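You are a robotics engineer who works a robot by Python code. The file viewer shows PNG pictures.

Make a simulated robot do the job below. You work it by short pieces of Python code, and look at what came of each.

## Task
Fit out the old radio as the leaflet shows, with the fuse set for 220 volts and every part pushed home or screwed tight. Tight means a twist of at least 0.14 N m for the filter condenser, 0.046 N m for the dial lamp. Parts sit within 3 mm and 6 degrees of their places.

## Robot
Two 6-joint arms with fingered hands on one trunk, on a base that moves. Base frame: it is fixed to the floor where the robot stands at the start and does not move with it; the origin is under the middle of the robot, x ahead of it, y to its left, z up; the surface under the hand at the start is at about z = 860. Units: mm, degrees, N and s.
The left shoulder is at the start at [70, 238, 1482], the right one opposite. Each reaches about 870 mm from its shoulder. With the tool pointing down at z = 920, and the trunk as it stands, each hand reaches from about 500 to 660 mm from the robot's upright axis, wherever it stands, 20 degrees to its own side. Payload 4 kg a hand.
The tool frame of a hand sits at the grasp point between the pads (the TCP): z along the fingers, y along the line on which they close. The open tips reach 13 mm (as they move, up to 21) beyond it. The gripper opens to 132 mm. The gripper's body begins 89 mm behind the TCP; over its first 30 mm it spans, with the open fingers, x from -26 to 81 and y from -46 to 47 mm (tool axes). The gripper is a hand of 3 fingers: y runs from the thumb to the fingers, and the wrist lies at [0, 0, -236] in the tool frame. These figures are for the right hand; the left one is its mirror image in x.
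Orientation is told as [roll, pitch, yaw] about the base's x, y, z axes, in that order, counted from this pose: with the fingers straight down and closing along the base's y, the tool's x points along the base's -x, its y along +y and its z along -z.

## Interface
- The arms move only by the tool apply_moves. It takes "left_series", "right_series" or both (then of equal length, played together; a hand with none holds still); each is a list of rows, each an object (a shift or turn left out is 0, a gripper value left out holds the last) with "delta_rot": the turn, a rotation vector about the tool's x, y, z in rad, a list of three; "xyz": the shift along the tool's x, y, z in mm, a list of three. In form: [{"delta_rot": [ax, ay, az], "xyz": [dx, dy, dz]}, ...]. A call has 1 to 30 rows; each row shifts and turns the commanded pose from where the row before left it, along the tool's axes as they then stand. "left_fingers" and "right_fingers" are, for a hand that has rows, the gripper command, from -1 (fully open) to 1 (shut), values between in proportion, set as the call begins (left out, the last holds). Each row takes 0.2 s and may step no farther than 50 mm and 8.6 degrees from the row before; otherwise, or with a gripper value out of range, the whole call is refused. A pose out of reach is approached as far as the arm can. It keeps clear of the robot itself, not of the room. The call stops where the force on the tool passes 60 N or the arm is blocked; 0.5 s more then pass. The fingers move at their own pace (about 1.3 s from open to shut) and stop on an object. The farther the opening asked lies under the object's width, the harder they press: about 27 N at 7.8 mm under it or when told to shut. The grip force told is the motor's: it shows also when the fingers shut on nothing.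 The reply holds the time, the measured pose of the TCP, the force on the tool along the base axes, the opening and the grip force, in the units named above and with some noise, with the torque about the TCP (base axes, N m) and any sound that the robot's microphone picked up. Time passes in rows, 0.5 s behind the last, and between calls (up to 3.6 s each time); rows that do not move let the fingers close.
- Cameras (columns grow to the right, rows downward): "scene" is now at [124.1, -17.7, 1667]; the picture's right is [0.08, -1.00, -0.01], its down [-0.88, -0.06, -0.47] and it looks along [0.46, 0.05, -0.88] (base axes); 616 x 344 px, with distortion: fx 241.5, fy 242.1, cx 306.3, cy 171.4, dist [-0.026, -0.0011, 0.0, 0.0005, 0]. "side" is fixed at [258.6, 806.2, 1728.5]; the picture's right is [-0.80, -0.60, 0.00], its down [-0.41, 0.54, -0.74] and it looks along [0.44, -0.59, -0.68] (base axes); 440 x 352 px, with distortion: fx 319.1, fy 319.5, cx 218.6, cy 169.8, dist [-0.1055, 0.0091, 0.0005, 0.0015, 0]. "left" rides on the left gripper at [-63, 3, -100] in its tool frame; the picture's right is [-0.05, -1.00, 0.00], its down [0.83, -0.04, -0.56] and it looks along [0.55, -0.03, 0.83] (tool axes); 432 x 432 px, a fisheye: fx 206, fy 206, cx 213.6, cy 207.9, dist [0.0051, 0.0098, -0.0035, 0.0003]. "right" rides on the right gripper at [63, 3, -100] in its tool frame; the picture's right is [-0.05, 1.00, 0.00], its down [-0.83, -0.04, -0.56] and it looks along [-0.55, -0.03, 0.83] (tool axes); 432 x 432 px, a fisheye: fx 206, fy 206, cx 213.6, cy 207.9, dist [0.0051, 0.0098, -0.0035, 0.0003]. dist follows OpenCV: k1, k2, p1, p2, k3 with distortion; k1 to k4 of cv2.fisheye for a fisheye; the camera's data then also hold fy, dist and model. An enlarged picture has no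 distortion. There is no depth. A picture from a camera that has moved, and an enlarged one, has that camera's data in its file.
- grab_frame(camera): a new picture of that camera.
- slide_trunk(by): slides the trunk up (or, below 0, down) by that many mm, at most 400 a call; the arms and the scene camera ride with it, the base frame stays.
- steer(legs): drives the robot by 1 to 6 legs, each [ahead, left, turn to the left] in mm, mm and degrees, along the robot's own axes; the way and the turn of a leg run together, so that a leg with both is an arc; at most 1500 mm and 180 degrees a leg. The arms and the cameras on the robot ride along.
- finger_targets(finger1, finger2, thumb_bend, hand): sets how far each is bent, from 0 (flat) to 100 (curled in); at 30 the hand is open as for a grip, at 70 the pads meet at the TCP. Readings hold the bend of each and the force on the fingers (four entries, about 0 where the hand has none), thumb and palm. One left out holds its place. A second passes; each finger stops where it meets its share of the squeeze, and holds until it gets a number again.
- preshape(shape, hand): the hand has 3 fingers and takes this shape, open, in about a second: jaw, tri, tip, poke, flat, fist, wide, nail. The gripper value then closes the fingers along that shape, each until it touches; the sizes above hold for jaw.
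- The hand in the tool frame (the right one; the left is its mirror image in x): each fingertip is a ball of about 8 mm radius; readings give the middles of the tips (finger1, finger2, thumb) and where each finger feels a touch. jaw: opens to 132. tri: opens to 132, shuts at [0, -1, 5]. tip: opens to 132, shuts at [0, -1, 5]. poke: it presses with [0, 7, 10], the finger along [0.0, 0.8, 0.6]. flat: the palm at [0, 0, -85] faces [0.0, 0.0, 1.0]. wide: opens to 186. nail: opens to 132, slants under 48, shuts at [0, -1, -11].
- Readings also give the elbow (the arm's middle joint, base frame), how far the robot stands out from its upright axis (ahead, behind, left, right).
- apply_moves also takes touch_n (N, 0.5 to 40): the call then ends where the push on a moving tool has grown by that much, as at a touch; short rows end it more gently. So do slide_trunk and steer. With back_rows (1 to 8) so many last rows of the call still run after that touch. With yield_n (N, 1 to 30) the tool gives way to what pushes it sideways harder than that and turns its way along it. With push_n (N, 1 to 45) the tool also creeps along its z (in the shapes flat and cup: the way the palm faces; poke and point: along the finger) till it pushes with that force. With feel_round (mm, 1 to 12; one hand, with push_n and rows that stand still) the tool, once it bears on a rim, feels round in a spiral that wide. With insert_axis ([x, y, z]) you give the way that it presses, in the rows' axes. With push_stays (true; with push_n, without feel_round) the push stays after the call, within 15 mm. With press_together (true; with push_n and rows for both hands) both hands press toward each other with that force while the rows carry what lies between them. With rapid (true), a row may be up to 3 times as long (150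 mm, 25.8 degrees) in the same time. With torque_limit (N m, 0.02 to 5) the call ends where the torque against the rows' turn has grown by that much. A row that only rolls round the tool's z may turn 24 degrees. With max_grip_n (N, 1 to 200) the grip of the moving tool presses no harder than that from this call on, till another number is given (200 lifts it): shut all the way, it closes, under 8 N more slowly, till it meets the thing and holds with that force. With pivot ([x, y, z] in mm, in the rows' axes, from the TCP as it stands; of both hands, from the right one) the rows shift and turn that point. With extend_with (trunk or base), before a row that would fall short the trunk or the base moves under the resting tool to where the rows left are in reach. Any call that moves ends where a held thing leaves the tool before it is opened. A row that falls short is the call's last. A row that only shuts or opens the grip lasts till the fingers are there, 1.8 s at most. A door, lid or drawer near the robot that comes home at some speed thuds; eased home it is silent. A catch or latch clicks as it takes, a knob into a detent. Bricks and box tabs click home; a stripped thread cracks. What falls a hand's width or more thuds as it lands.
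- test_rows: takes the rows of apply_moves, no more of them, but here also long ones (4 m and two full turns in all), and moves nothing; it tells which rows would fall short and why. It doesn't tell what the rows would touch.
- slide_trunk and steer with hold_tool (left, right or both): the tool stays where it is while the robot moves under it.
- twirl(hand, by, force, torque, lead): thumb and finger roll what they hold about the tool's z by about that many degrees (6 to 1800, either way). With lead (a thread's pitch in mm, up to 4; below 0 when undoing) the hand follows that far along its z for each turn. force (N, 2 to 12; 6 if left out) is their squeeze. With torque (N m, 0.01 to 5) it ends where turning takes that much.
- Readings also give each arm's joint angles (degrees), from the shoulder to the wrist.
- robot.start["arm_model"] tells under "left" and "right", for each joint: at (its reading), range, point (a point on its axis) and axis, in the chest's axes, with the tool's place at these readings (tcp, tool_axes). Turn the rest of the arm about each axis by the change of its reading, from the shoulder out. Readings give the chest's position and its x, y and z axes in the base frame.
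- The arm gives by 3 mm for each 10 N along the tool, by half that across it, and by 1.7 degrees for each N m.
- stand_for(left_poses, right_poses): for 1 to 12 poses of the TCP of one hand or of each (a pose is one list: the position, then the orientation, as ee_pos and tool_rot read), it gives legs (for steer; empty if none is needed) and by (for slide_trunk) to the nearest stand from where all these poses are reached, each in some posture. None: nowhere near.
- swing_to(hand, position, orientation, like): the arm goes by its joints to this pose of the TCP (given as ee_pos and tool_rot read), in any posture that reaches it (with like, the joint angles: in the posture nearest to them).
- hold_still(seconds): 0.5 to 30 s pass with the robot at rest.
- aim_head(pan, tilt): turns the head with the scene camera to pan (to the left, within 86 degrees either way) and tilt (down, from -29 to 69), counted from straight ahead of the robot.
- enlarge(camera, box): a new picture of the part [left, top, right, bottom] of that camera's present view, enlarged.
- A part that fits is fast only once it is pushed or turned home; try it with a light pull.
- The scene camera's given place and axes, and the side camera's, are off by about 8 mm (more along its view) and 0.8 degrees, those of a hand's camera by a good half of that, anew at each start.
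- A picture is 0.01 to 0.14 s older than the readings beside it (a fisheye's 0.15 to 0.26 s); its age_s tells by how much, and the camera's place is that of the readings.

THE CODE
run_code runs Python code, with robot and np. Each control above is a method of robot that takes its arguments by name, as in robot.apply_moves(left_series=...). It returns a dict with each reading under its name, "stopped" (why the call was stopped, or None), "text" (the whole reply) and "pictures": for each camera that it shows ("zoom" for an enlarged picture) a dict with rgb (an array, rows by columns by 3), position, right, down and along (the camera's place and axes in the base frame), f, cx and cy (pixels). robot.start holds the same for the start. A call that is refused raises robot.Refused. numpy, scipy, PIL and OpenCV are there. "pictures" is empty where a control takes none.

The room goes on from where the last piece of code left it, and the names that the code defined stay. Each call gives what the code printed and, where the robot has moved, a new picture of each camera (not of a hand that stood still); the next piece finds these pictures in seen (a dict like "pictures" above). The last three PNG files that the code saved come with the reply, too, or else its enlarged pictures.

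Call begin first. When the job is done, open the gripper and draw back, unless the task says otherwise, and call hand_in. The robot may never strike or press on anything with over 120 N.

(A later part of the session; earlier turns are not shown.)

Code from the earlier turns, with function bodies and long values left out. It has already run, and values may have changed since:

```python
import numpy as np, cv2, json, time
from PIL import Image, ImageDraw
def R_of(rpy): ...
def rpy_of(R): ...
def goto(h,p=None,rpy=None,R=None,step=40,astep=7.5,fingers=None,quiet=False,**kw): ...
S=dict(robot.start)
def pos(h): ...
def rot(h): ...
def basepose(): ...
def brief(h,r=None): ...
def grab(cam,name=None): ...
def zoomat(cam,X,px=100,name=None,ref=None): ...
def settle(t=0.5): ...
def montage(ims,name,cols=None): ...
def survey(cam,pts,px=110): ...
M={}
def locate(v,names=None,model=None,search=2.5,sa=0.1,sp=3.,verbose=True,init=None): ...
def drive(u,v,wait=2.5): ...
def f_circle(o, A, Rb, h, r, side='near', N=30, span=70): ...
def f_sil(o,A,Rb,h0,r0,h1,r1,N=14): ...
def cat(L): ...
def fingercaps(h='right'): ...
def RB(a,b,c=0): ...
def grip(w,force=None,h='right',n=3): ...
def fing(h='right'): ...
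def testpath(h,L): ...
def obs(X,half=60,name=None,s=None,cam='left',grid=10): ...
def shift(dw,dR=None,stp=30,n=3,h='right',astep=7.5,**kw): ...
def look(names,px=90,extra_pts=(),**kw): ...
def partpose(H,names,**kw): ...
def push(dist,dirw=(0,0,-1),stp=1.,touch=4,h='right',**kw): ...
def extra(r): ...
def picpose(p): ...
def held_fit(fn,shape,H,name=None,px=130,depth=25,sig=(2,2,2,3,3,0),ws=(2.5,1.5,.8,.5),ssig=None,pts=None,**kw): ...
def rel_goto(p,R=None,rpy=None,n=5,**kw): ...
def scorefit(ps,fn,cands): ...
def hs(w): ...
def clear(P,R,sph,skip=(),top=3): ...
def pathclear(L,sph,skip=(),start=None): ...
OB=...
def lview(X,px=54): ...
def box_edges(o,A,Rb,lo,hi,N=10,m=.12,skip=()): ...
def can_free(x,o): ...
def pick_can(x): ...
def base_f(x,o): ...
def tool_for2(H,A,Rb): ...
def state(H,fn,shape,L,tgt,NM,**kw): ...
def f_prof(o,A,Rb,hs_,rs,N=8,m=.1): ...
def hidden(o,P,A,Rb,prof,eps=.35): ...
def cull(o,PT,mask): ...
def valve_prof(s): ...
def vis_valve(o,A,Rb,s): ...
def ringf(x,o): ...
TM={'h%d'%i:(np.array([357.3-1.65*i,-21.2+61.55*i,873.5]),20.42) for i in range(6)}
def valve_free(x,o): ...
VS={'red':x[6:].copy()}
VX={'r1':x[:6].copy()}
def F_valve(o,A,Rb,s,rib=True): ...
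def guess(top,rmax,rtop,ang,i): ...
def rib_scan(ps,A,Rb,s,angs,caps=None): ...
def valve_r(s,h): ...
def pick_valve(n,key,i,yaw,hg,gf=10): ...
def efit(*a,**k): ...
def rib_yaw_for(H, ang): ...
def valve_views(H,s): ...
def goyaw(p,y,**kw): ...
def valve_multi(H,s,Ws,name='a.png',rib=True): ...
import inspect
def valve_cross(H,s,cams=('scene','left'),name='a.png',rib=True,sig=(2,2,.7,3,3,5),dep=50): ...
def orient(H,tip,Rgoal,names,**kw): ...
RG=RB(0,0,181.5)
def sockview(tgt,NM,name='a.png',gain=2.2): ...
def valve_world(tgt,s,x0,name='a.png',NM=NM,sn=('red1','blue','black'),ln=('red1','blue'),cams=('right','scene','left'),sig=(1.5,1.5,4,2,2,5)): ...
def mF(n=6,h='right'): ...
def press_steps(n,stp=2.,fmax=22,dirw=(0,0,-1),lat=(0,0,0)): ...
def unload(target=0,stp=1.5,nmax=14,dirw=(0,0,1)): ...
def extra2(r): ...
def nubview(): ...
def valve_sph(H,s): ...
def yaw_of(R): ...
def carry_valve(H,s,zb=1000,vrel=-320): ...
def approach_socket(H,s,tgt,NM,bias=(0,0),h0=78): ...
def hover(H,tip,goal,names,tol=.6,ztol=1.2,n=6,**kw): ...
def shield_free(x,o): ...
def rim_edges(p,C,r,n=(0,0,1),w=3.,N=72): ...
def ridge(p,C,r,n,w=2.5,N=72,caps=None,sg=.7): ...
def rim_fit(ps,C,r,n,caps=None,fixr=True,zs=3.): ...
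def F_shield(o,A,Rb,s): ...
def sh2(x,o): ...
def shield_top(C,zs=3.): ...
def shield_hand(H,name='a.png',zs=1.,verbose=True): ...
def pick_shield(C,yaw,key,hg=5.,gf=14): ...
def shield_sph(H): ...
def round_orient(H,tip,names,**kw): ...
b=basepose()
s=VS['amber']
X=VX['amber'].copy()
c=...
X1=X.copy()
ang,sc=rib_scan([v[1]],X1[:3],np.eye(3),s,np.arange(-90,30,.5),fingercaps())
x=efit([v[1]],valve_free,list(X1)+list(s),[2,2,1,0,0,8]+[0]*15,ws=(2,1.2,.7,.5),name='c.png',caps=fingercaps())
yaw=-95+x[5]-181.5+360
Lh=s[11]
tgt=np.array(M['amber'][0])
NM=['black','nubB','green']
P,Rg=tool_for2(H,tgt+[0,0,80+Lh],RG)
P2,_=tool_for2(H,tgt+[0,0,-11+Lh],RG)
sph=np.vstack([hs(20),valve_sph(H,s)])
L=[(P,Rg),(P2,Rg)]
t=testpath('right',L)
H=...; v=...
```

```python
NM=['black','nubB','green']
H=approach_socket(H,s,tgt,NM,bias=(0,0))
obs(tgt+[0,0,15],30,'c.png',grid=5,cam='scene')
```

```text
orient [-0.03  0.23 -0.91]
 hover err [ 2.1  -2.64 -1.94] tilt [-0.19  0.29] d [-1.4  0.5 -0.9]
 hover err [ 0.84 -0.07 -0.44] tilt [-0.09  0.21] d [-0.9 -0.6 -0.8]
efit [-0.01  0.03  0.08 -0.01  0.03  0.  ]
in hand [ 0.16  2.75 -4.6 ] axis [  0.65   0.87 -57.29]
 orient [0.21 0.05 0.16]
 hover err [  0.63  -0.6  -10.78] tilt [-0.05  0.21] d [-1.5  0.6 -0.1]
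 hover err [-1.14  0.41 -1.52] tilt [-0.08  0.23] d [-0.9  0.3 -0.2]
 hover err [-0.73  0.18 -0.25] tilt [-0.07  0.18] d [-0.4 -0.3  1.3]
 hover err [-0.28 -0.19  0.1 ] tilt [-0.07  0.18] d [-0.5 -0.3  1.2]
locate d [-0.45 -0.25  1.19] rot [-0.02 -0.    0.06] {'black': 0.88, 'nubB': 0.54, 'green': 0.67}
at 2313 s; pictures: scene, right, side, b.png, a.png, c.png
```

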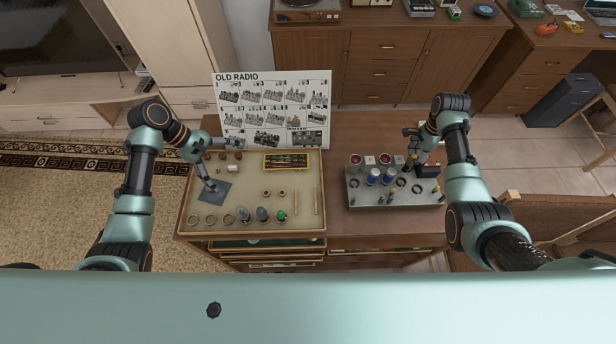

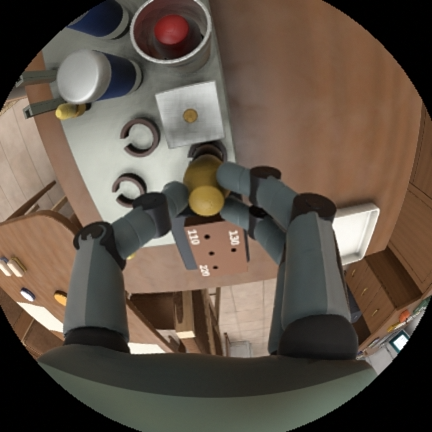

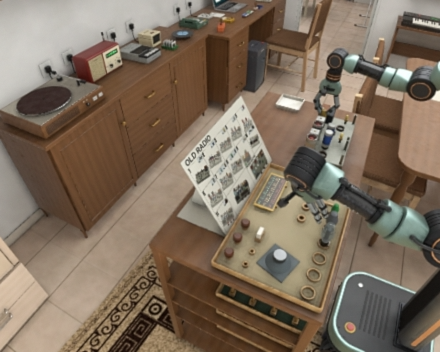

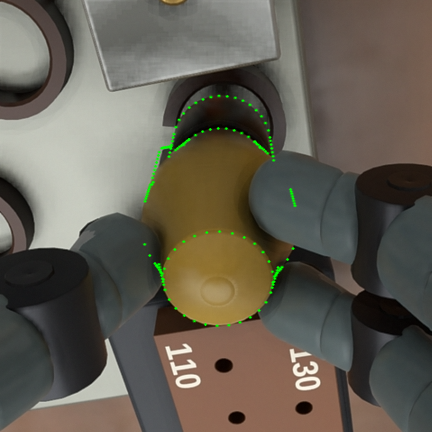

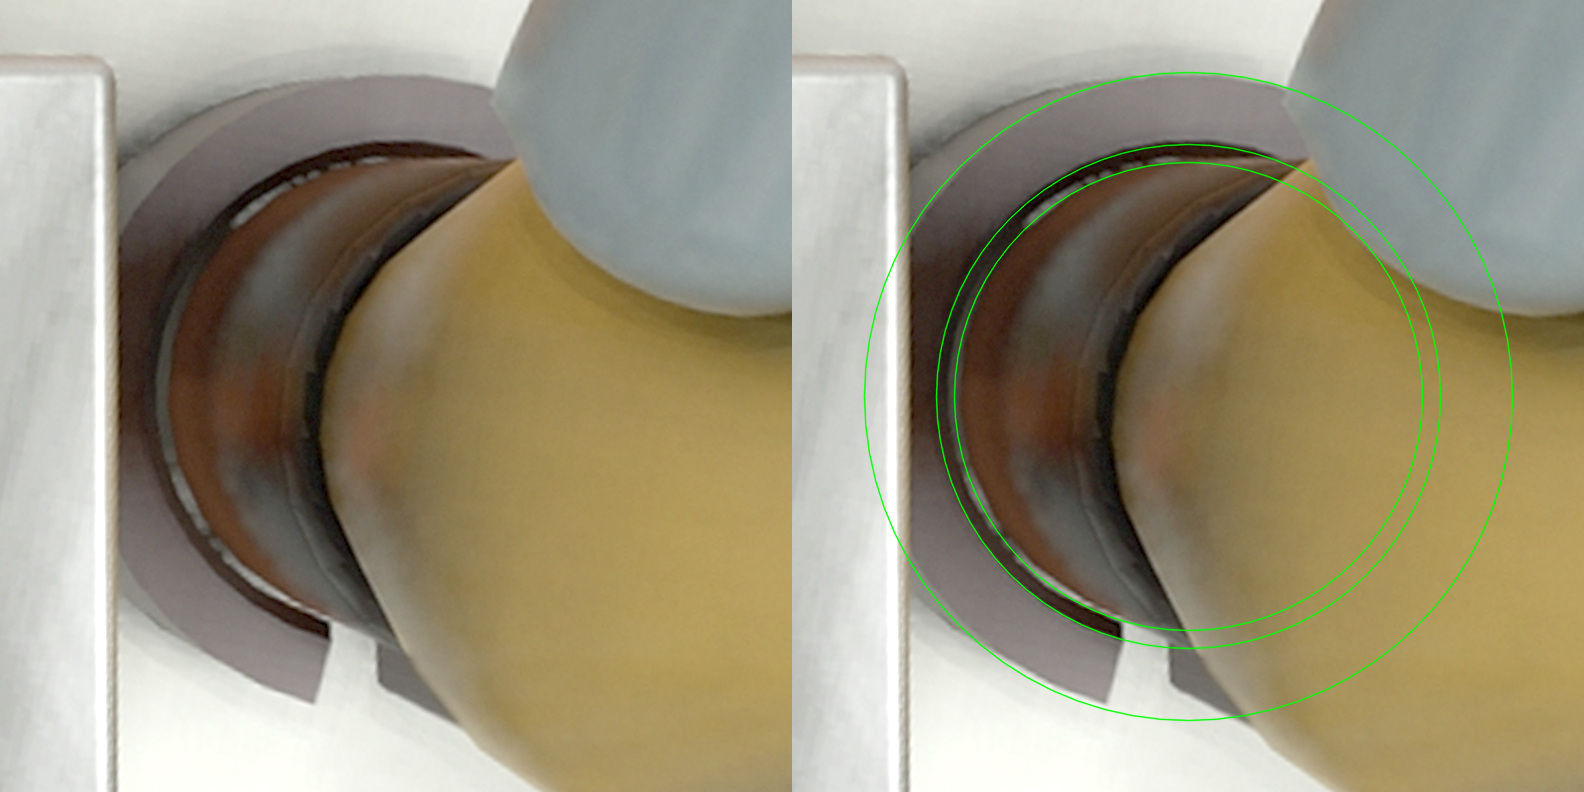

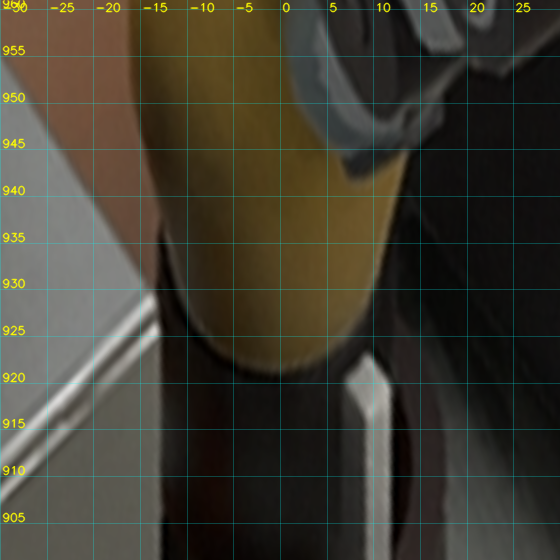

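```python
def enter(H,s,tgt,NM):
    z0=pos('right')[2]
    r=push(9,stp=.5,touch=5)
    print('down',z0-pos('right')[2]);fing()
    H=state(H,vis_valve,s,s[11],tgt,NM,sig=(2,2,.5,3,3,0),px=125)
    sockview(tgt,NM,'a.png');return H
H=enter(H,s,tgt,NM)
```

```text
right t 2316.7 pos [ 529.7 -475.3  983.8] rot [  1.1   0.6 -96. ] F [-0.  -0.2 -1.2] M [-0.01  0.03  0.03] w 17.8 g 9.7 stop stopped in row 16 (right hand): the force on the tool changed by as much as was asked; the commanded pose now lies on the row's line, as far along as the tool got
   | stopped in row 16 (right hand): the force on the tool changed by as much as was asked; the commanded pose now lies on the row's line, as far along as the tool got
down 3.5
tip w 17.8 bend [66.0, 65.0, 65.0] tips [[12.2, 15.6, 5.8], [-12.2, 16.5, 4.8], [0.0, -17.2, 3.7]] ff [3.6, 4.3, 0.0, 0.0, 7.7, 0.0] g 9.7
in hand [ 0.16  2.7  -4.6 ] axis [  0.66   0.91 -57.29]
 bottom [ 0.12 -0.01 -1.52] tilt [-0.19  0.24] yaw -178.7
locate d [-0.21 -0.31  1.12] rot [-0.01  0.02  0.08] {'black': 0.88, 'nubB': 0.5, 'green': 0.67}
at 2317 s; pictures: scene, right, side, a.png
```

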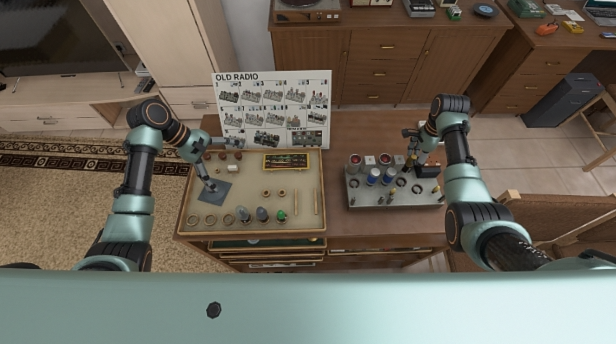

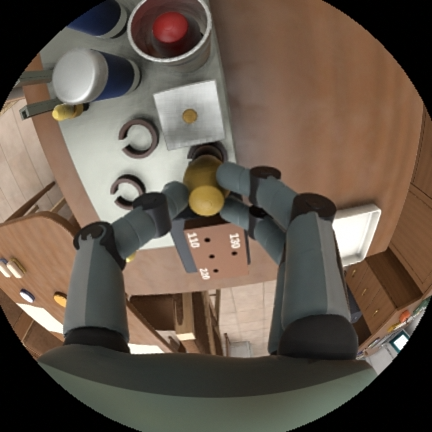

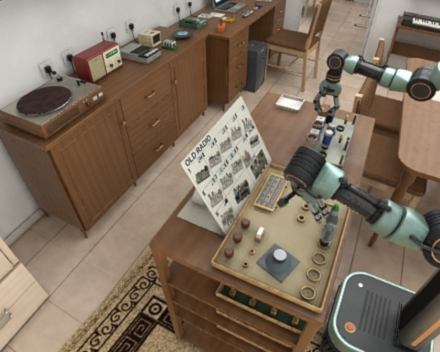

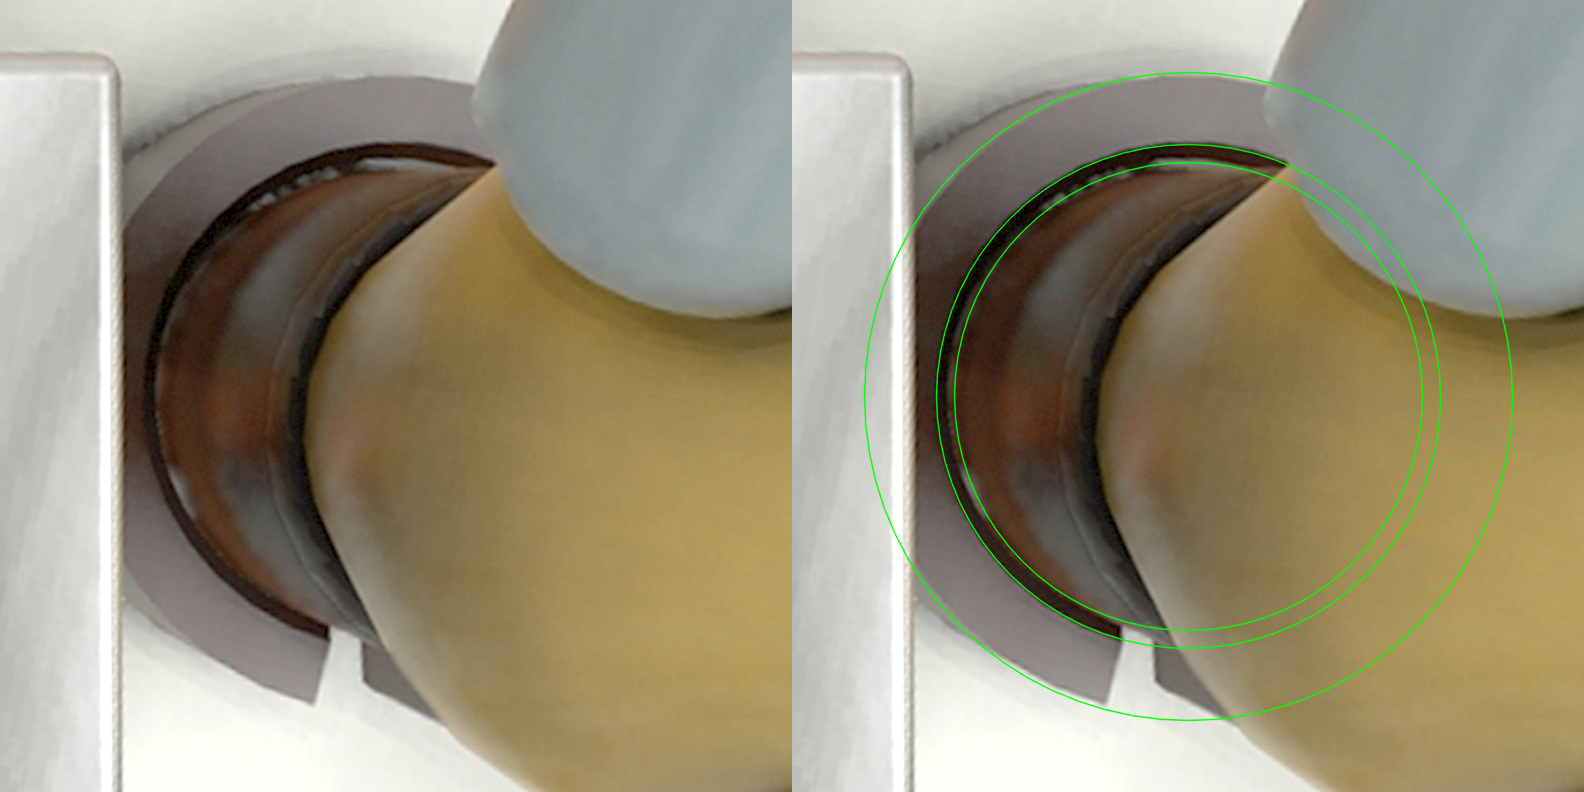

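```python
press_steps(4,2.2,9,lat=np.array([.05,0,0]))
H=state(H,vis_valve,s,s[11],tgt,NM,sig=(2,2,1,3,3,0),px=125)
v=sockview(tgt,NM,'a.png')
```

```text
0 [ 530.  -475.2  983.5] [ 0.1 -0.8  3.2] w 17.9 [4.2, 5.2, 0.0, 0.1, 8.9]
1 [ 531.  -474.6  981.7] [-0.2  0.1  4.4] w 17.9 [4.1, 5.2, 0.0, 0.0, 9.1]
2 [ 531.3 -474.8  981.2] [-0.2  0.4  6.6] w 17.7 [4.7, 5.6, 0.1, 0.0, 10.1]
3 [ 531.8 -474.8  979.9] [0.  0.  9.5] w 17.8 [4.9, 6.9, 0.1, 0.1, 11.2]
in hand [ 0.93  2.94 -5.99] axis [  1.6    1.54 -57.26]
 bottom [ 0.47 -0.17 -2.99] tilt [0.49 1.04] yaw -178.8
locate d [ 0.22 -0.69  0.51] rot [-0.04  0.01  0.05] {'black': 0.88, 'nubB': 0.46, 'green': 0.69}
at 2322 s; pictures: scene, right, side, a.png
```

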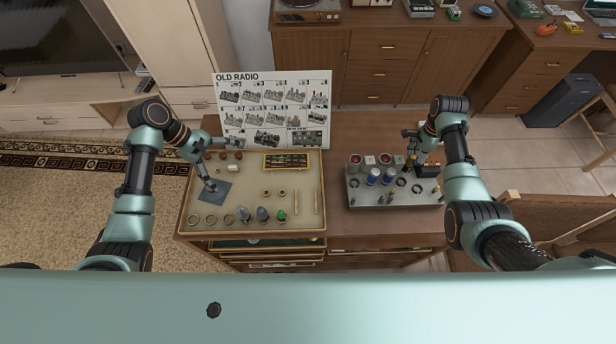

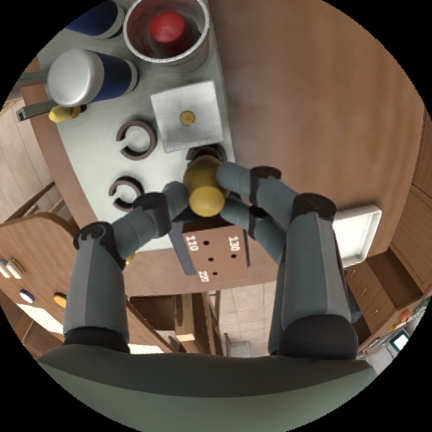

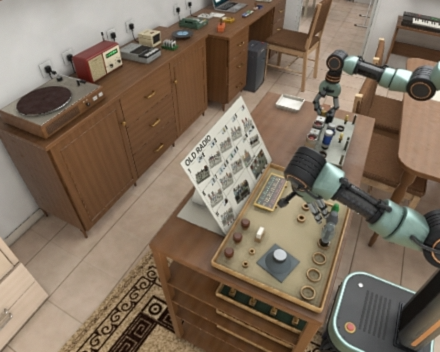

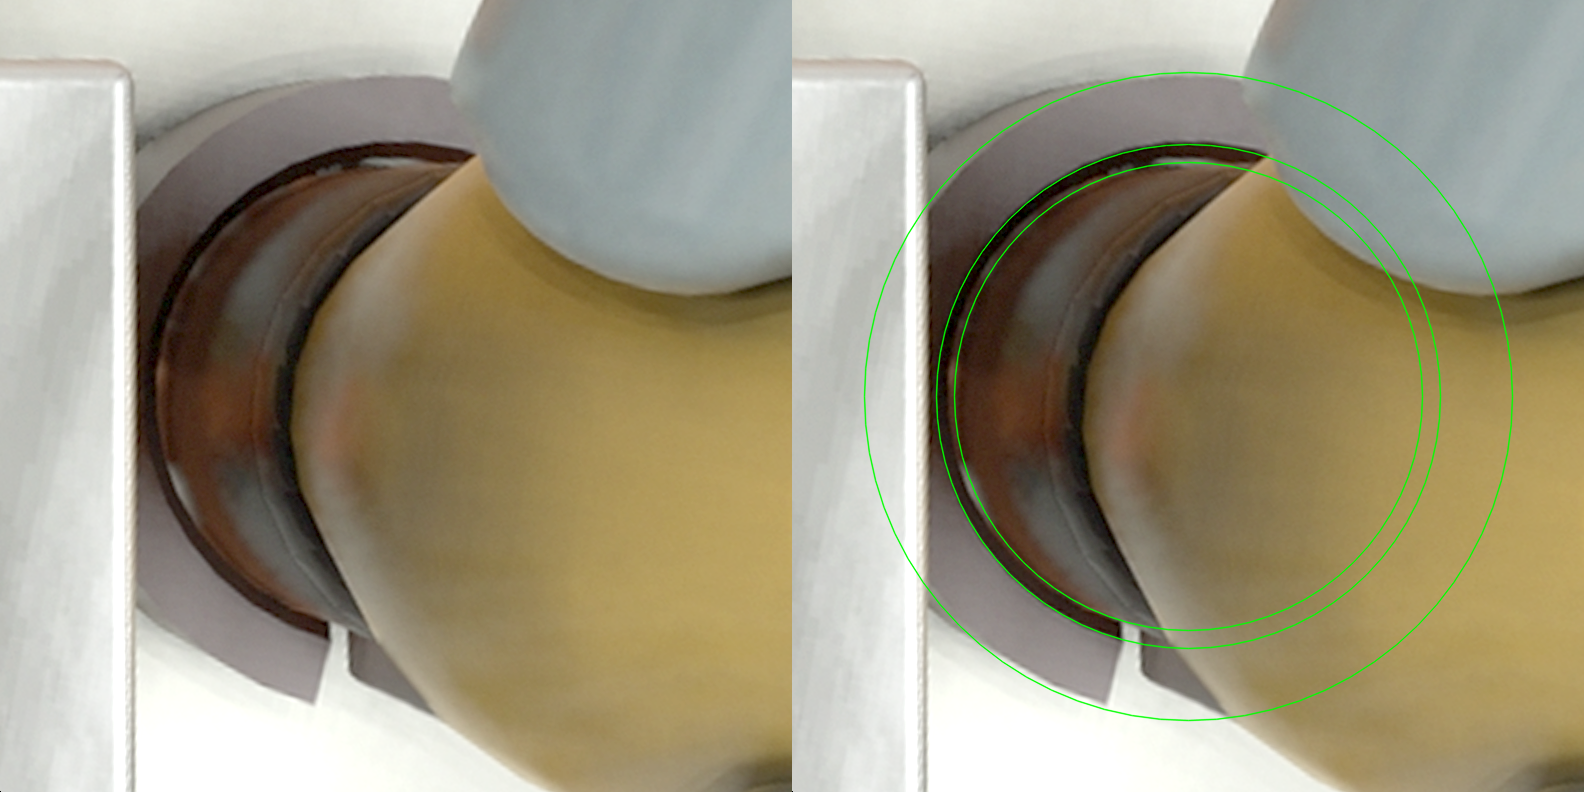

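```python
def heard(r): return r is not None and 'heard' in r['text']
def finish_valve(key,s,tgt,NM,wopen,lat=(-.25,-.15,0),sn=('black','green','nubB'),up=75):
    r=press_steps(8,2.2,22,lat=np.array(lat))
    if not heard(r): print('NO SNAP');return
    press_steps(3,2.2,16)
    unload(-3.)
    v,d=look(NM,verbose=False);P,R=picpose(v[0]);print('clear',clear(P,R,hs(wopen)))
    grip(wopen,n=6);brief('right');fing()
    r=shift([0,0,up],stp=8,n=3,touch_n=4);brief('right');extra(r)
    x,ps=valve_world(tgt,s,list(tgt+[0,0,s[11]-10])+[0,0,181.5],NM=NM,sn=sn,cams=('right','scene'),sig=(1.5,1.5,3,2,2,5),name='b.png')
    zt=906+s[11]
    OB['v_'+key]=('cyl',tgt[0],tgt[1],max(s[7:9])+.3,905,zt-(s[1]+s[2])/2);OB['vn_'+key]=('cyl',tgt[0],tgt[1],s[6]+.3,905,zt+.5)
    b=grab('scene');z1=zoomat('scene',tgt+[-10,0,5],30,ref=b);Image.fromarray(np.clip((z1['rgb']/255.)**.6*255*1.2,0,255).astype(np.uint8)).save('a.png')
finish_valve('amber',s,tgt,NM,31)
```

```text
0 [ 531.6 -475.1  979.3] [-0.1  0.4 11.6] w 18.2 [5.6, 6.8, 0.0, 0.0, 12.2]
1 [ 531.3 -474.8  978.7] [ 0.   0.4 14.9] w 18.9 [6.6, 7.1, 0.0, 0.1, 14.3]
2 [ 532.1 -475.1  974.2] [-0.2  0.1 11.5] w 18.7 [6.0, 7.0, 0.0, 0.0, 13.0]
['heard: snap']
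0 [ 532.2 -475.2  973.8] [-1.4 -0.2 15.3] w 19.8 [6.0, 7.6, 0.0, 0.0, 14.6]
1 [ 531.8 -475.7  974.2] [-1.6  0.4 19.2] w 19.1 [7.0, 7.7, 0.1, 0.0, 15.7]
 unload [ 531.4 -475.6  974.6] [-0.5 -0.1 12.7]
 unload [ 530.9 -474.9  974.2] [ 0.3 -0.2  7.7]
 unload [ 530.9 -474.5  975.6] [ 1.  -0.4  1.3]
 unload [ 530.6 -474.5  975.9] [ 0.7 -1.1 -1.2]
 unload [ 529.2 -475.1  976.6] [ 0.9 -1.  -3.4]
clear [('fusepanel', 11.6), ('coilB', 13.5), ('trafo', 14.0)]
right t 2336.9 pos [ 529.7 -475.6  977. ] rot [  0.6   0.6 -96.2] F [ 0.  -0.6 -0.6] M [-0.02 -0.03  0.01] w 30.9 g 0.0 stop None
tip w 30.9 bend [61.0, 61.0, 60.0] tips [[11.8, 22.6, 4.6], [-12.3, 23.6, 5.9], [0.4, -25.3, 4.3]] ff [0.0, 0.0, 0.1, 0.1, 0.0, 0.0] g 0.0
right t 2340.7 pos [ 528.5 -475.1 1052.3] rot [  0.6   0.6 -96.2] F [-0.3 -0.1 -0.4] M [ 0.01 -0.    0.  ] w 31.0 g 0.1 stop None
   | right_mean force: [-0.19, -0.11, -0.49]
locate d [-0.99  0.71 -0.18] rot [-0.   -0.02  0.06] {'black': 0.85, 'nubB': 1.0, 'green': 0.88}
locate d [ 1.94 -1.21 -0.03] rot [-0.07  0.01  0.07] {'black': 0.94, 'green': 0.94, 'nubB': 1.0}
efit [ 531.9  -475.22  981.5    -0.04    0.36  180.98]
bottom [ 0.03 -0.4  -9.2 ] tilt [0.36 0.04]
at 2341 s; pictures: scene, right, side, b.png, a.png
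```

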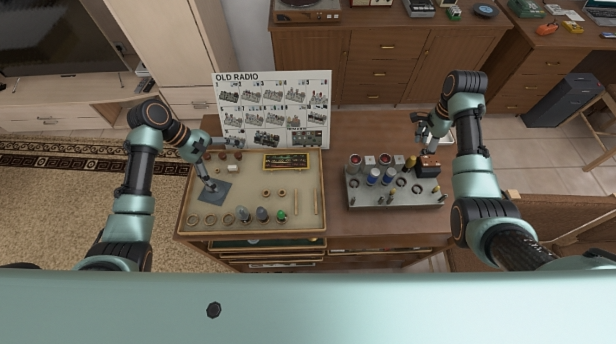

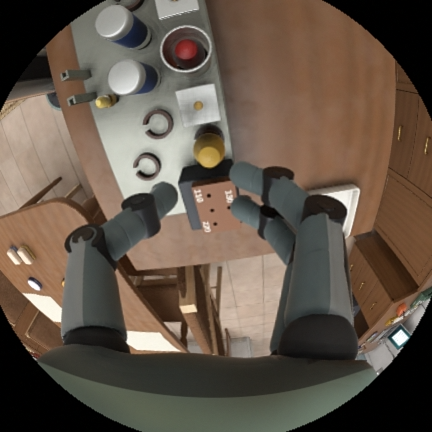

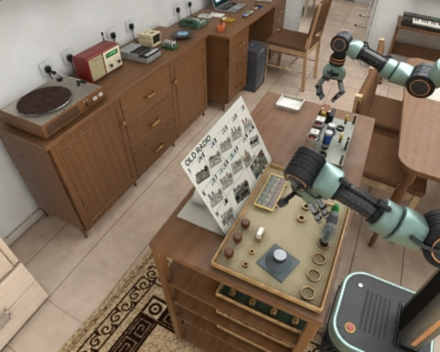

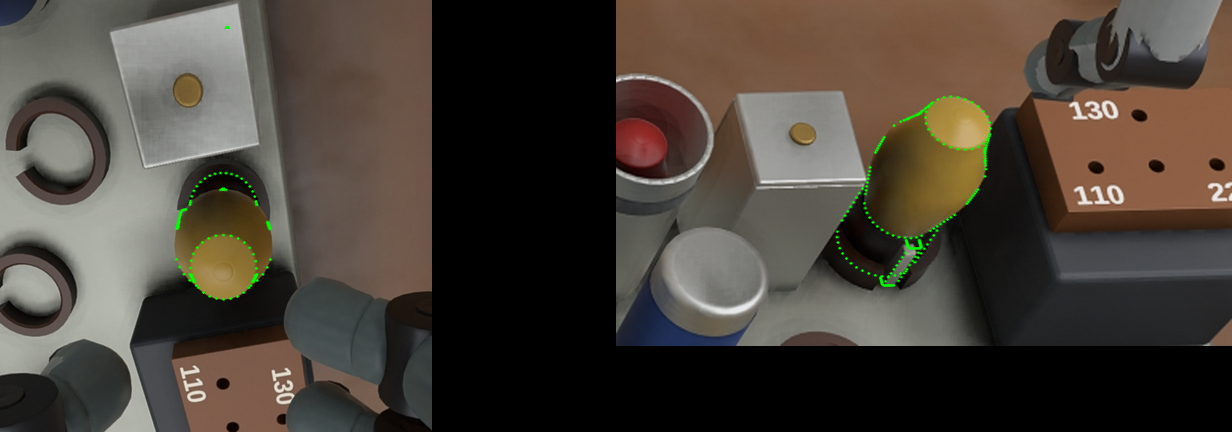

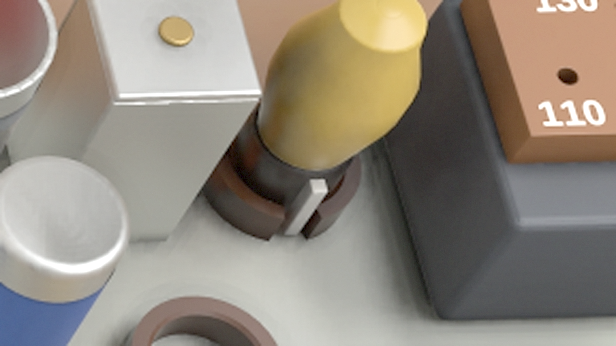

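```python
b=basepose();goyaw([b[0]+555,b[1]-320,1072],-90);brief('right')
drive(-150,395)
s=VS['blue'];X=VX['blue'].copy()
L=[(X[:3]+[0,0,60],R_of([0,0,-90]))];print(testpath('right',L),pathclear(L,hs(31)))
goto('right',L[0][0],R=L[0][1],quiet=True);grip(46,n=3);settle(1.)
v=survey('right',[X[:3]+[0,0,-40]],110);zl=lview(X[:3]+[0,0,-45],60)
x=efit([v[1]],valve_free,list(X)+list(s),[2,2,1,0,0,8]+[0]*15,ws=(2,1.2,.7,.5),name='c.png',caps=fingercaps())
montage([v[1]['rgb'],zl['rgb']],'b.png',2)
obs(X[:3]+[0,0,-48],60,'a.png',grid=10,s=7)
```

```text
right t 2341.7 pos [ 506.8 -420.4 1072.5] rot [  0.1  -0.2 -89.8] F [ 0.1  0.4 -0.8] M [-0.01  0.03  0.01] w 31.0 g 0.0 stop None
base [-136.63  390.01    0.4 ]
every row is in reach [('t_vn2', 46.4), ('t_v2', 65.7), ('t_vn1', 69.5)]
efit [ 354.31  100.94  965.28    0.      0.   -181.01]
at 2352 s; pictures: scene, right, left, side, c.png, b.png, a.png
```

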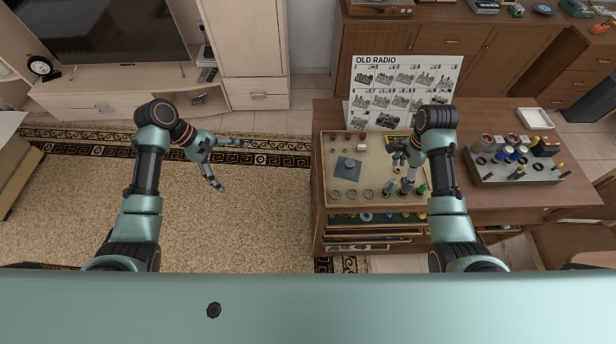

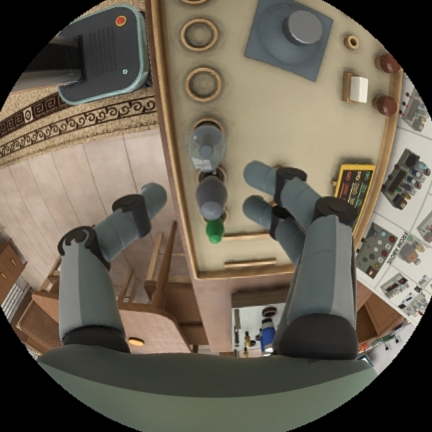

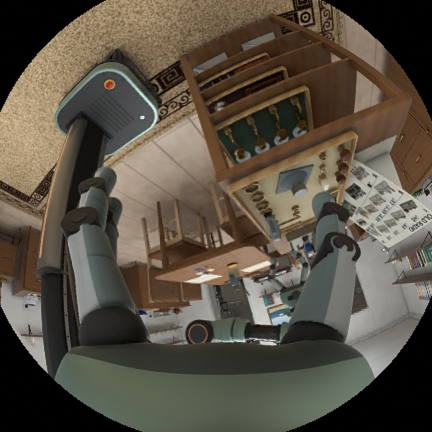

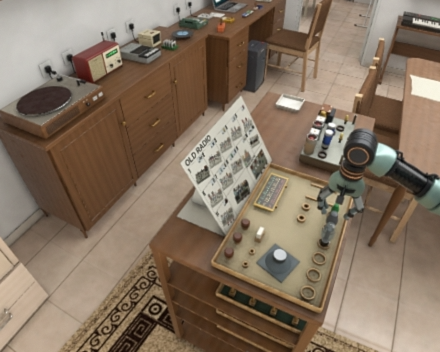

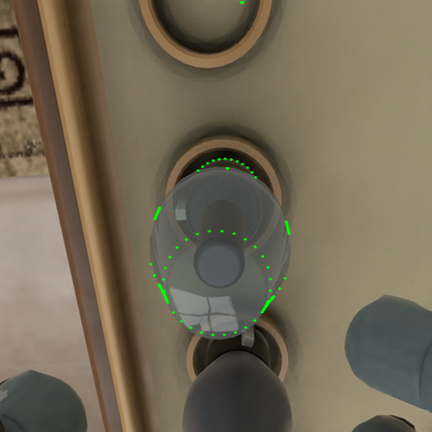

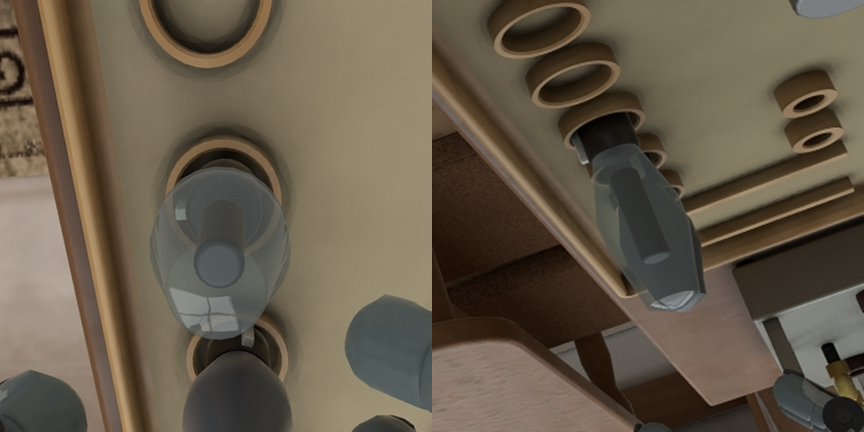

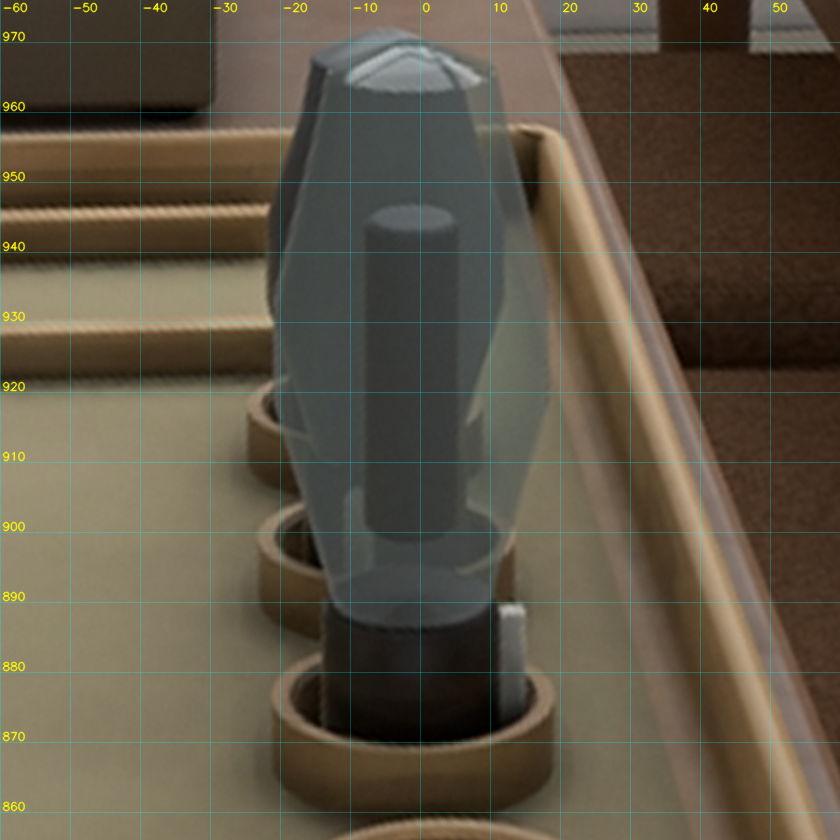

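```python
_vis_valve=vis_valve
def vis_valve(o,A,Rb,s):
    if len(s)<=15: return _vis_valve(o,A,Rb,s)
    he,re=s[15:17]
    return cat([_vis_valve(o,A,Rb,s[:15]),f_circle(o,A,Rb,-he,re,'all',N=24),f_sil(o,A,Rb,-he-3,re,-he-40,re,N=8),f_circle(o,A,Rb,-s[14],s[10],'all',N=2) ,box_edges(o,A,Rb,[s[10],-s[12],-s[14]-1],[s[13],s[12],-s[14]],N=3)])
s0=np.array([4,17.5,36,51,79,12.2,14.6,20,20,11.5,13.05,100.6,2.1,16.4,77.5,25,6.9])
X0=np.array([354.3,101,966.3,0,0,-181.])
vl=[zl];sg=[1.5,1.5,1,0,0,6]+[1,2,2,2,.7,.5,.7,.5,.5,.2,.1,.7,.1,.2,.7,2,.4]
x=efit([v[1],zl],valve_free,list(X0)+list(s0),sg,ws=(3,2,1.2,.7,.5),name='c.png',caps=fingercaps(),po=2.5,thr=.8);print(x)
```

```text
efit [ 354.54  100.46  966.47    0.      0.   -180.71]
[ 354.54  100.46  966.47    0.      0.   -180.71    2.36   16.3    34.85   49.21   77.93   12.11   15.27   19.82   19.78   11.49   12.8   101.99    1.8
   16.12   78.57   23.66    6.52]
at 2352 s; pictures: c.png
```

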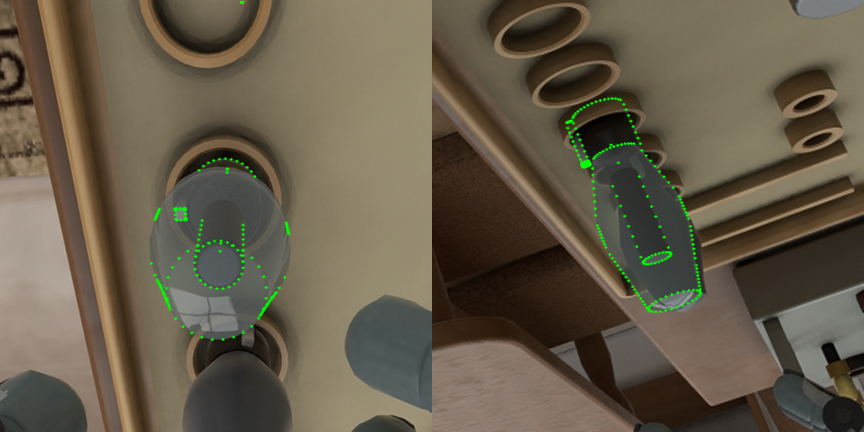

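```python
s=x[6:].copy();s[10]=13.03;s[11]=100.3;s[12:15]=[2.0,16.35,78.];VS['blue']=s;VX['blue']=x[:6].copy()
src=inspect.getsource(pick_valve).replace('[0]*15','[0]*len(s)');exec(src)
H=pick_valve('blue','blue',2,-90,12.,gf=11)
```

```text
every row is in reach [('t_v1', 31.4), ('t_vn1', 33.1), ('rimF', 64.9)] yo 1.820185183835214 w 40.59678508822798
right t 2355.3 pos [352.9 100.2 986.7] rot [ -0.1  -0.3 -89.8] F [-0.7  0.6  0. ] M [ 0.01 -0.01  0.04] w 41.6 g 0.0 stop None
   | right_mean force: [-0.18, -0.09, -0.16]
efit [ 354.69  101.31  966.55    0.      0.   -180.71]
 pick err [0.49 0.11 0.32] [ 0.4 -0.1 -0.2]
efit [ 353.36  101.59  966.31    0.      0.   -180.71]
 pick err [0.39 0.34 0.65] [-0.2 -0.3  0.3]
efit [ 354.06  100.6   966.73    0.      0.   -180.71]
 pick err [ 0.34  0.04 -0.11] [-0.1  0.3 -0.3]
efit [ 354.31   99.85  966.85    0.      0.   -180.71]
 pick err [ 1.29 -0.93  0.25] [-0.1  0.2 -0.2]
efit [ 353.36  100.8   965.78    0.      0.   -180.71]
 pick err [0.39 0.07 0.67] [ 0.4  0.1 -0.2]
efit [ 354.42  101.97  966.45    0.      0.   -180.71]
 pick err [ 0.07  0.61 -0.17] [-0.2  0.   0.3]
right t 2366.8 pos [352.9 101.1 957.1] rot [  0.1   0.2 -90.2] F [-0.8  0.   0.8] M [0.   0.02 0.01] w 21.6 g 11.0 stop None
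tip w 21.6 bend [63.0, 63.0, 63.0] tips [[12.0, 19.6, 5.4], [-11.8, 19.3, 5.3], [0.2, -20.2, 3.5]] ff [5.0, 4.9, 0.0, 0.0, 9.8, 0.0] g 11.0
right t 2368.7 pos [353.7 100.6 972.9] rot [  0.    0.2 -90.2] F [ 0.3 -0.8 -1.1] M [-0.01 -0.01 -0.03] w 22.0 g 10.6 stop None
   | right_mean force: [-0.04, -0.04, -0.4]
efit [ 0.12  0.98 -0.25 -0.04 -0.84  0.  ]
in hand [ 0.76  2.87 -7.37] axis [  0.18   0.89 -57.29]
at 2369 s; pictures: scene, right, side, b.png, a.png
```

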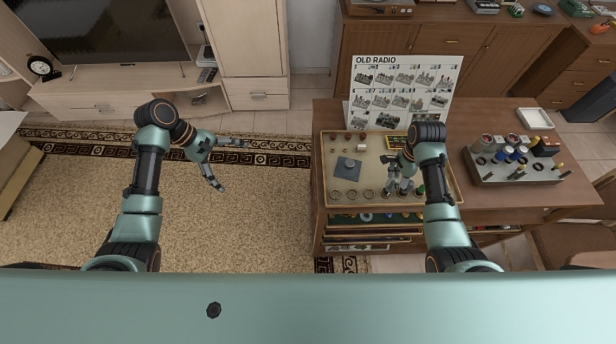

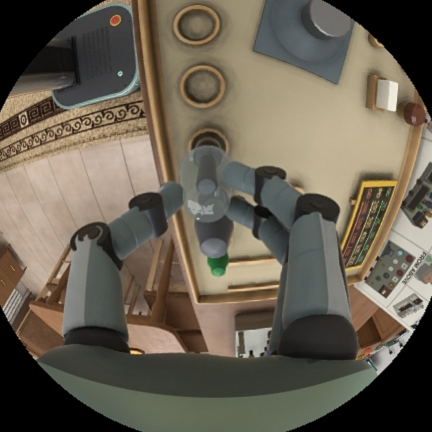

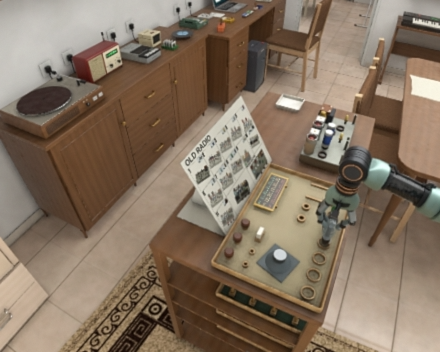

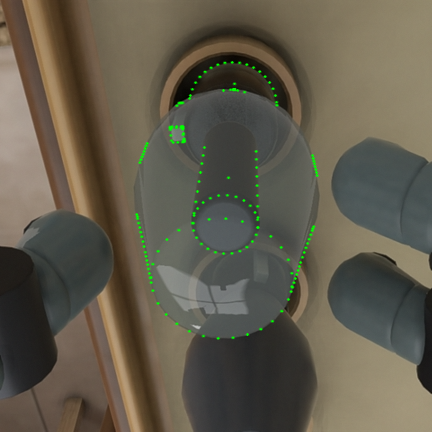

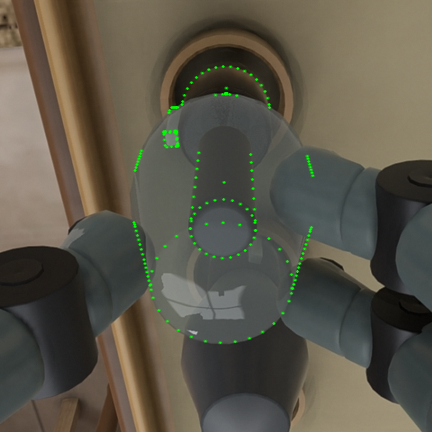

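```python
Lh=s[11]
carry_valve(H,s,zb=1000,vrel=-290)
drive(-80,-5)
tgt=np.array(M['blue'][0]);NM=['blue']
H=held_fit(vis_valve,s,H,sig=(2,2,.5,3,3,0),px=125)
P,Rg=tool_for2(H,tgt+[0,0,80+Lh],RG);P2,_=tool_for2(H,tgt+[0,0,-11+Lh],RG)
sph=np.vstack([hs(22),valve_sph(H,s)]);L=[(P,Rg),(P2,Rg)]
t=testpath('right',L);print(t,pathclear(L,sph,skip=['s_blue','chassis']))
if 'every' in t:
    rel_goto(P,Rg,stp=15)
    H=valve_cross(H,s,cams=('scene',),name='b.png',dep=75)
    A,Rb,v=partpose(H,['blue','nubA']);print(A+Rb@[0,0,-Lh]-tgt,Rb[:2,2]*57.3)
    obs(tgt+[0,0,110],70,'a.png')
```

```text
right hand would fall short: row 2, 3 (row 2: joint 5 at its end (1 is at the shoulder); short by 20.0 mm and 0.0 degrees; another posture of the arm reaches the last pose; with extend_with the robot looks for a place from which the rows are in reach) [('t_v1', 22.3), ('t_vn1', 27.7), ('rimF', 29.5)] [  0.89   0.18 -88.05]
Traceback (most recent call last):
  File "code182", line 2, in <module>
    carry_valve(H,s,zb=1000,vrel=-290)
    ~~~~~~~~~~~^^^^^^^^^^^^^^^^^^^^^^^
  File "code150", line 8, in carry_valve
    assert 'every' in t and c[0][1]>3
           ^^^^^^^^^^^^^^^^^^^^^^^^^^
AssertionError
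at 2369 s; pictures: scene, side
```

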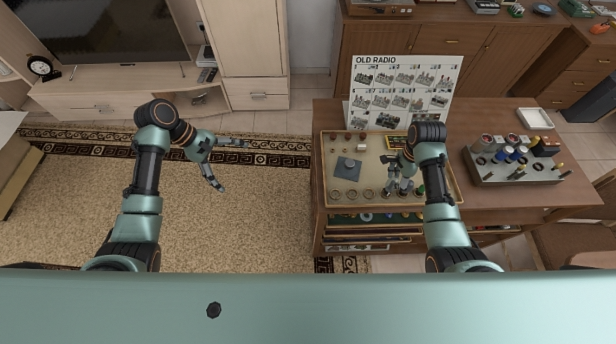

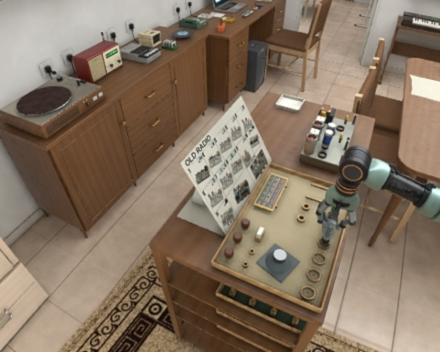

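```python
b=basepose();p=pos('right');R=rot('right');print(S.get('chest'),[k for k in S if 'trunk' in k or 'chest' in k])
for ur in (555,575,595,615):
    for vr in (-260,-320):
        for z in (1080,1093):
            L=[(p+[0,0,35],R),(np.array([b[0]+ur,b[1]+vr,1020]),R),(np.array([b[0]+ur,b[1]+vr,z]),R)]
            print(ur,vr,z,testpath('right',L)[:130])
```

```text
None ['trunk travel left (down, up)', 'chest position', 'chest axes']
555 -260 1080 every row is in reach
555 -260 1093 every row is in reach
555 -320 1080 every row is in reach
555 -320 1093 every row is in reach
575 -260 1080 every row is in reach
575 -260 1093 every row is in reach
575 -320 1080 every row is in reach
575 -320 1093 every row is in reach
595 -260 1080 every row is in reach
595 -260 1093 every row is in reach
595 -320 1080 every row is in reach
595 -320 1093 every row is in reach
615 -260 1080 every row is in reach
615 -260 1093 every row is in reach
615 -320 1080 every row is in reach
615 -320 1093 every row is in reach
at 2369 s; pictures: scene, side
```

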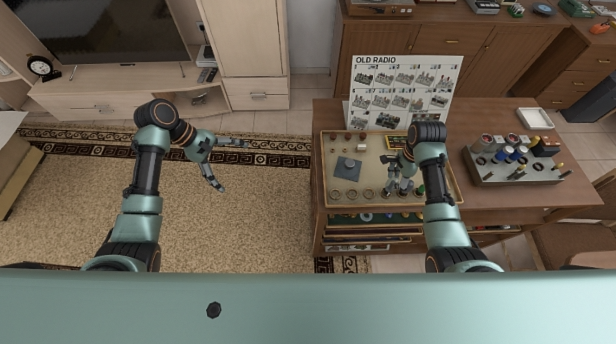

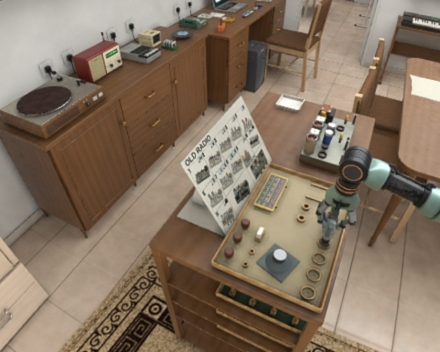

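```python
print(S['trunk travel left (down, up)'])
def carry_valve(H,s,zb=1000,vrel=-320,up=40,urel=570):
    P0,Rg=tool_for2(H,[0,0,zb+s[11]],RB(0,0,181.5));b=basepose();p=pos('right');R=rot('right')
    sph=np.vstack([hs(20),valve_sph(H,s)]);q1=p+[0,0,up];q2=np.array([b[0]+urel,b[1]+vrel,P0[2]])
    L=[(q1,R),(np.r_[q2[0],q1[1],q1[2]+20],R),(np.r_[q2[0],q1[1],q2[2]],R),(q2,R)];t=testpath('right',L);c=pathclear(L,sph,skip=['tray','table']);print(t,c,rpy_of(Rg))
    assert 'every' in t and c[0][1]>3
    for q,Q in L: goto('right',q,R=Q,step=20,quiet=True)
    goyaw(q2,yaw_of(Rg));goto('right',q2,R=Rg,quiet=True);brief('right');fing()
carry_valve(H,s,zb=1000,vrel=-290)
drive(-95,-5)
tgt=np.array(M['blue'][0]);NM=['blue']
H=held_fit(vis_valve,s,H,sig=(2,2,.5,3,3,0),px=125)
P,Rg=tool_for2(H,tgt+[0,0,80+Lh],RG);P2,_=tool_for2(H,tgt+[0,0,-11+Lh],RG)
sph=np.vstack([hs(22),valve_sph(H,s)]);L=[(P,Rg),(P2,Rg)]
t=testpath('right',L);print(t,pathclear(L,sph,skip=['s_blue','chassis']))
if 'every' in t:
    rel_goto(P,Rg,stp=15)
    H=valve_cross(H,s,cams=('scene',),name='b.png',dep=75)
    A,Rb,v=partpose(H,['blue','nubA']);print(A+Rb@[0,0,-Lh]-tgt,Rb[:2,2]*57.3)
    obs(tgt+[0,0,110],70,'a.png')
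```

```text
[-927.0, 13.0]
every row is in reach [('t_v1', 22.3), ('t_vn1', 27.7), ('rimF', 29.5)] [  0.89   0.18 -88.05]
right t 2373.8 pos [ 433.3  100.1 1093.6] rot [  0.9   0.3 -87.8] F [-0.7 -0.5 -0.4] M [-0.01 -0.01  0.01] w 22.0 g 11.3 stop None
tip w 22.0 bend [64.0, 63.0, 63.0] tips [[12.0, 19.6, 5.4], [-11.8, 19.3, 5.3], [0.2, -20.2, 3.5]] ff [5.3, 4.7, 0.0, 0.1, 10.2, 0.1] g 11.3
base [-105.1     7.65    0.2 ]
efit [-0. -0. -0. -0. -0.  0.]
in hand [ 0.76  2.87 -7.37] axis [  0.18   0.89 -57.29]
every row is in reach [('sh_red1', 14.8), ('condA', 21.1), ('s_red1', 21.5)]
right t 2381.3 pos [ 467.  -277.8 1088.6] rot [  1.1   0.4 -88.3] F [ 0.4  0.1 -0.7] M [-0.04  0.02  0.02] w 22.0 g 10.8 stop None
   | right_mean force: [0.14, 0.16, -0.6]
rib scan -2.5 132
efit [-0.12 -0.22  0.01 -0.22  0.29 -0.1 ]
in hand [ 0.65  2.65 -7.36] axis [ -0.04   0.59 -57.3 ] bottom [ 0.72  1.61 92.93]
locate d [ 2.81  0.45 -1.44] rot [ 0.   -0.02  0.  ] {'blue': 0.46}
[ 2.02  2.56 77.71] [-0.49 -0.4 ]
at 2381 s; pictures: scene, right, left, side, b.png, a.png
```

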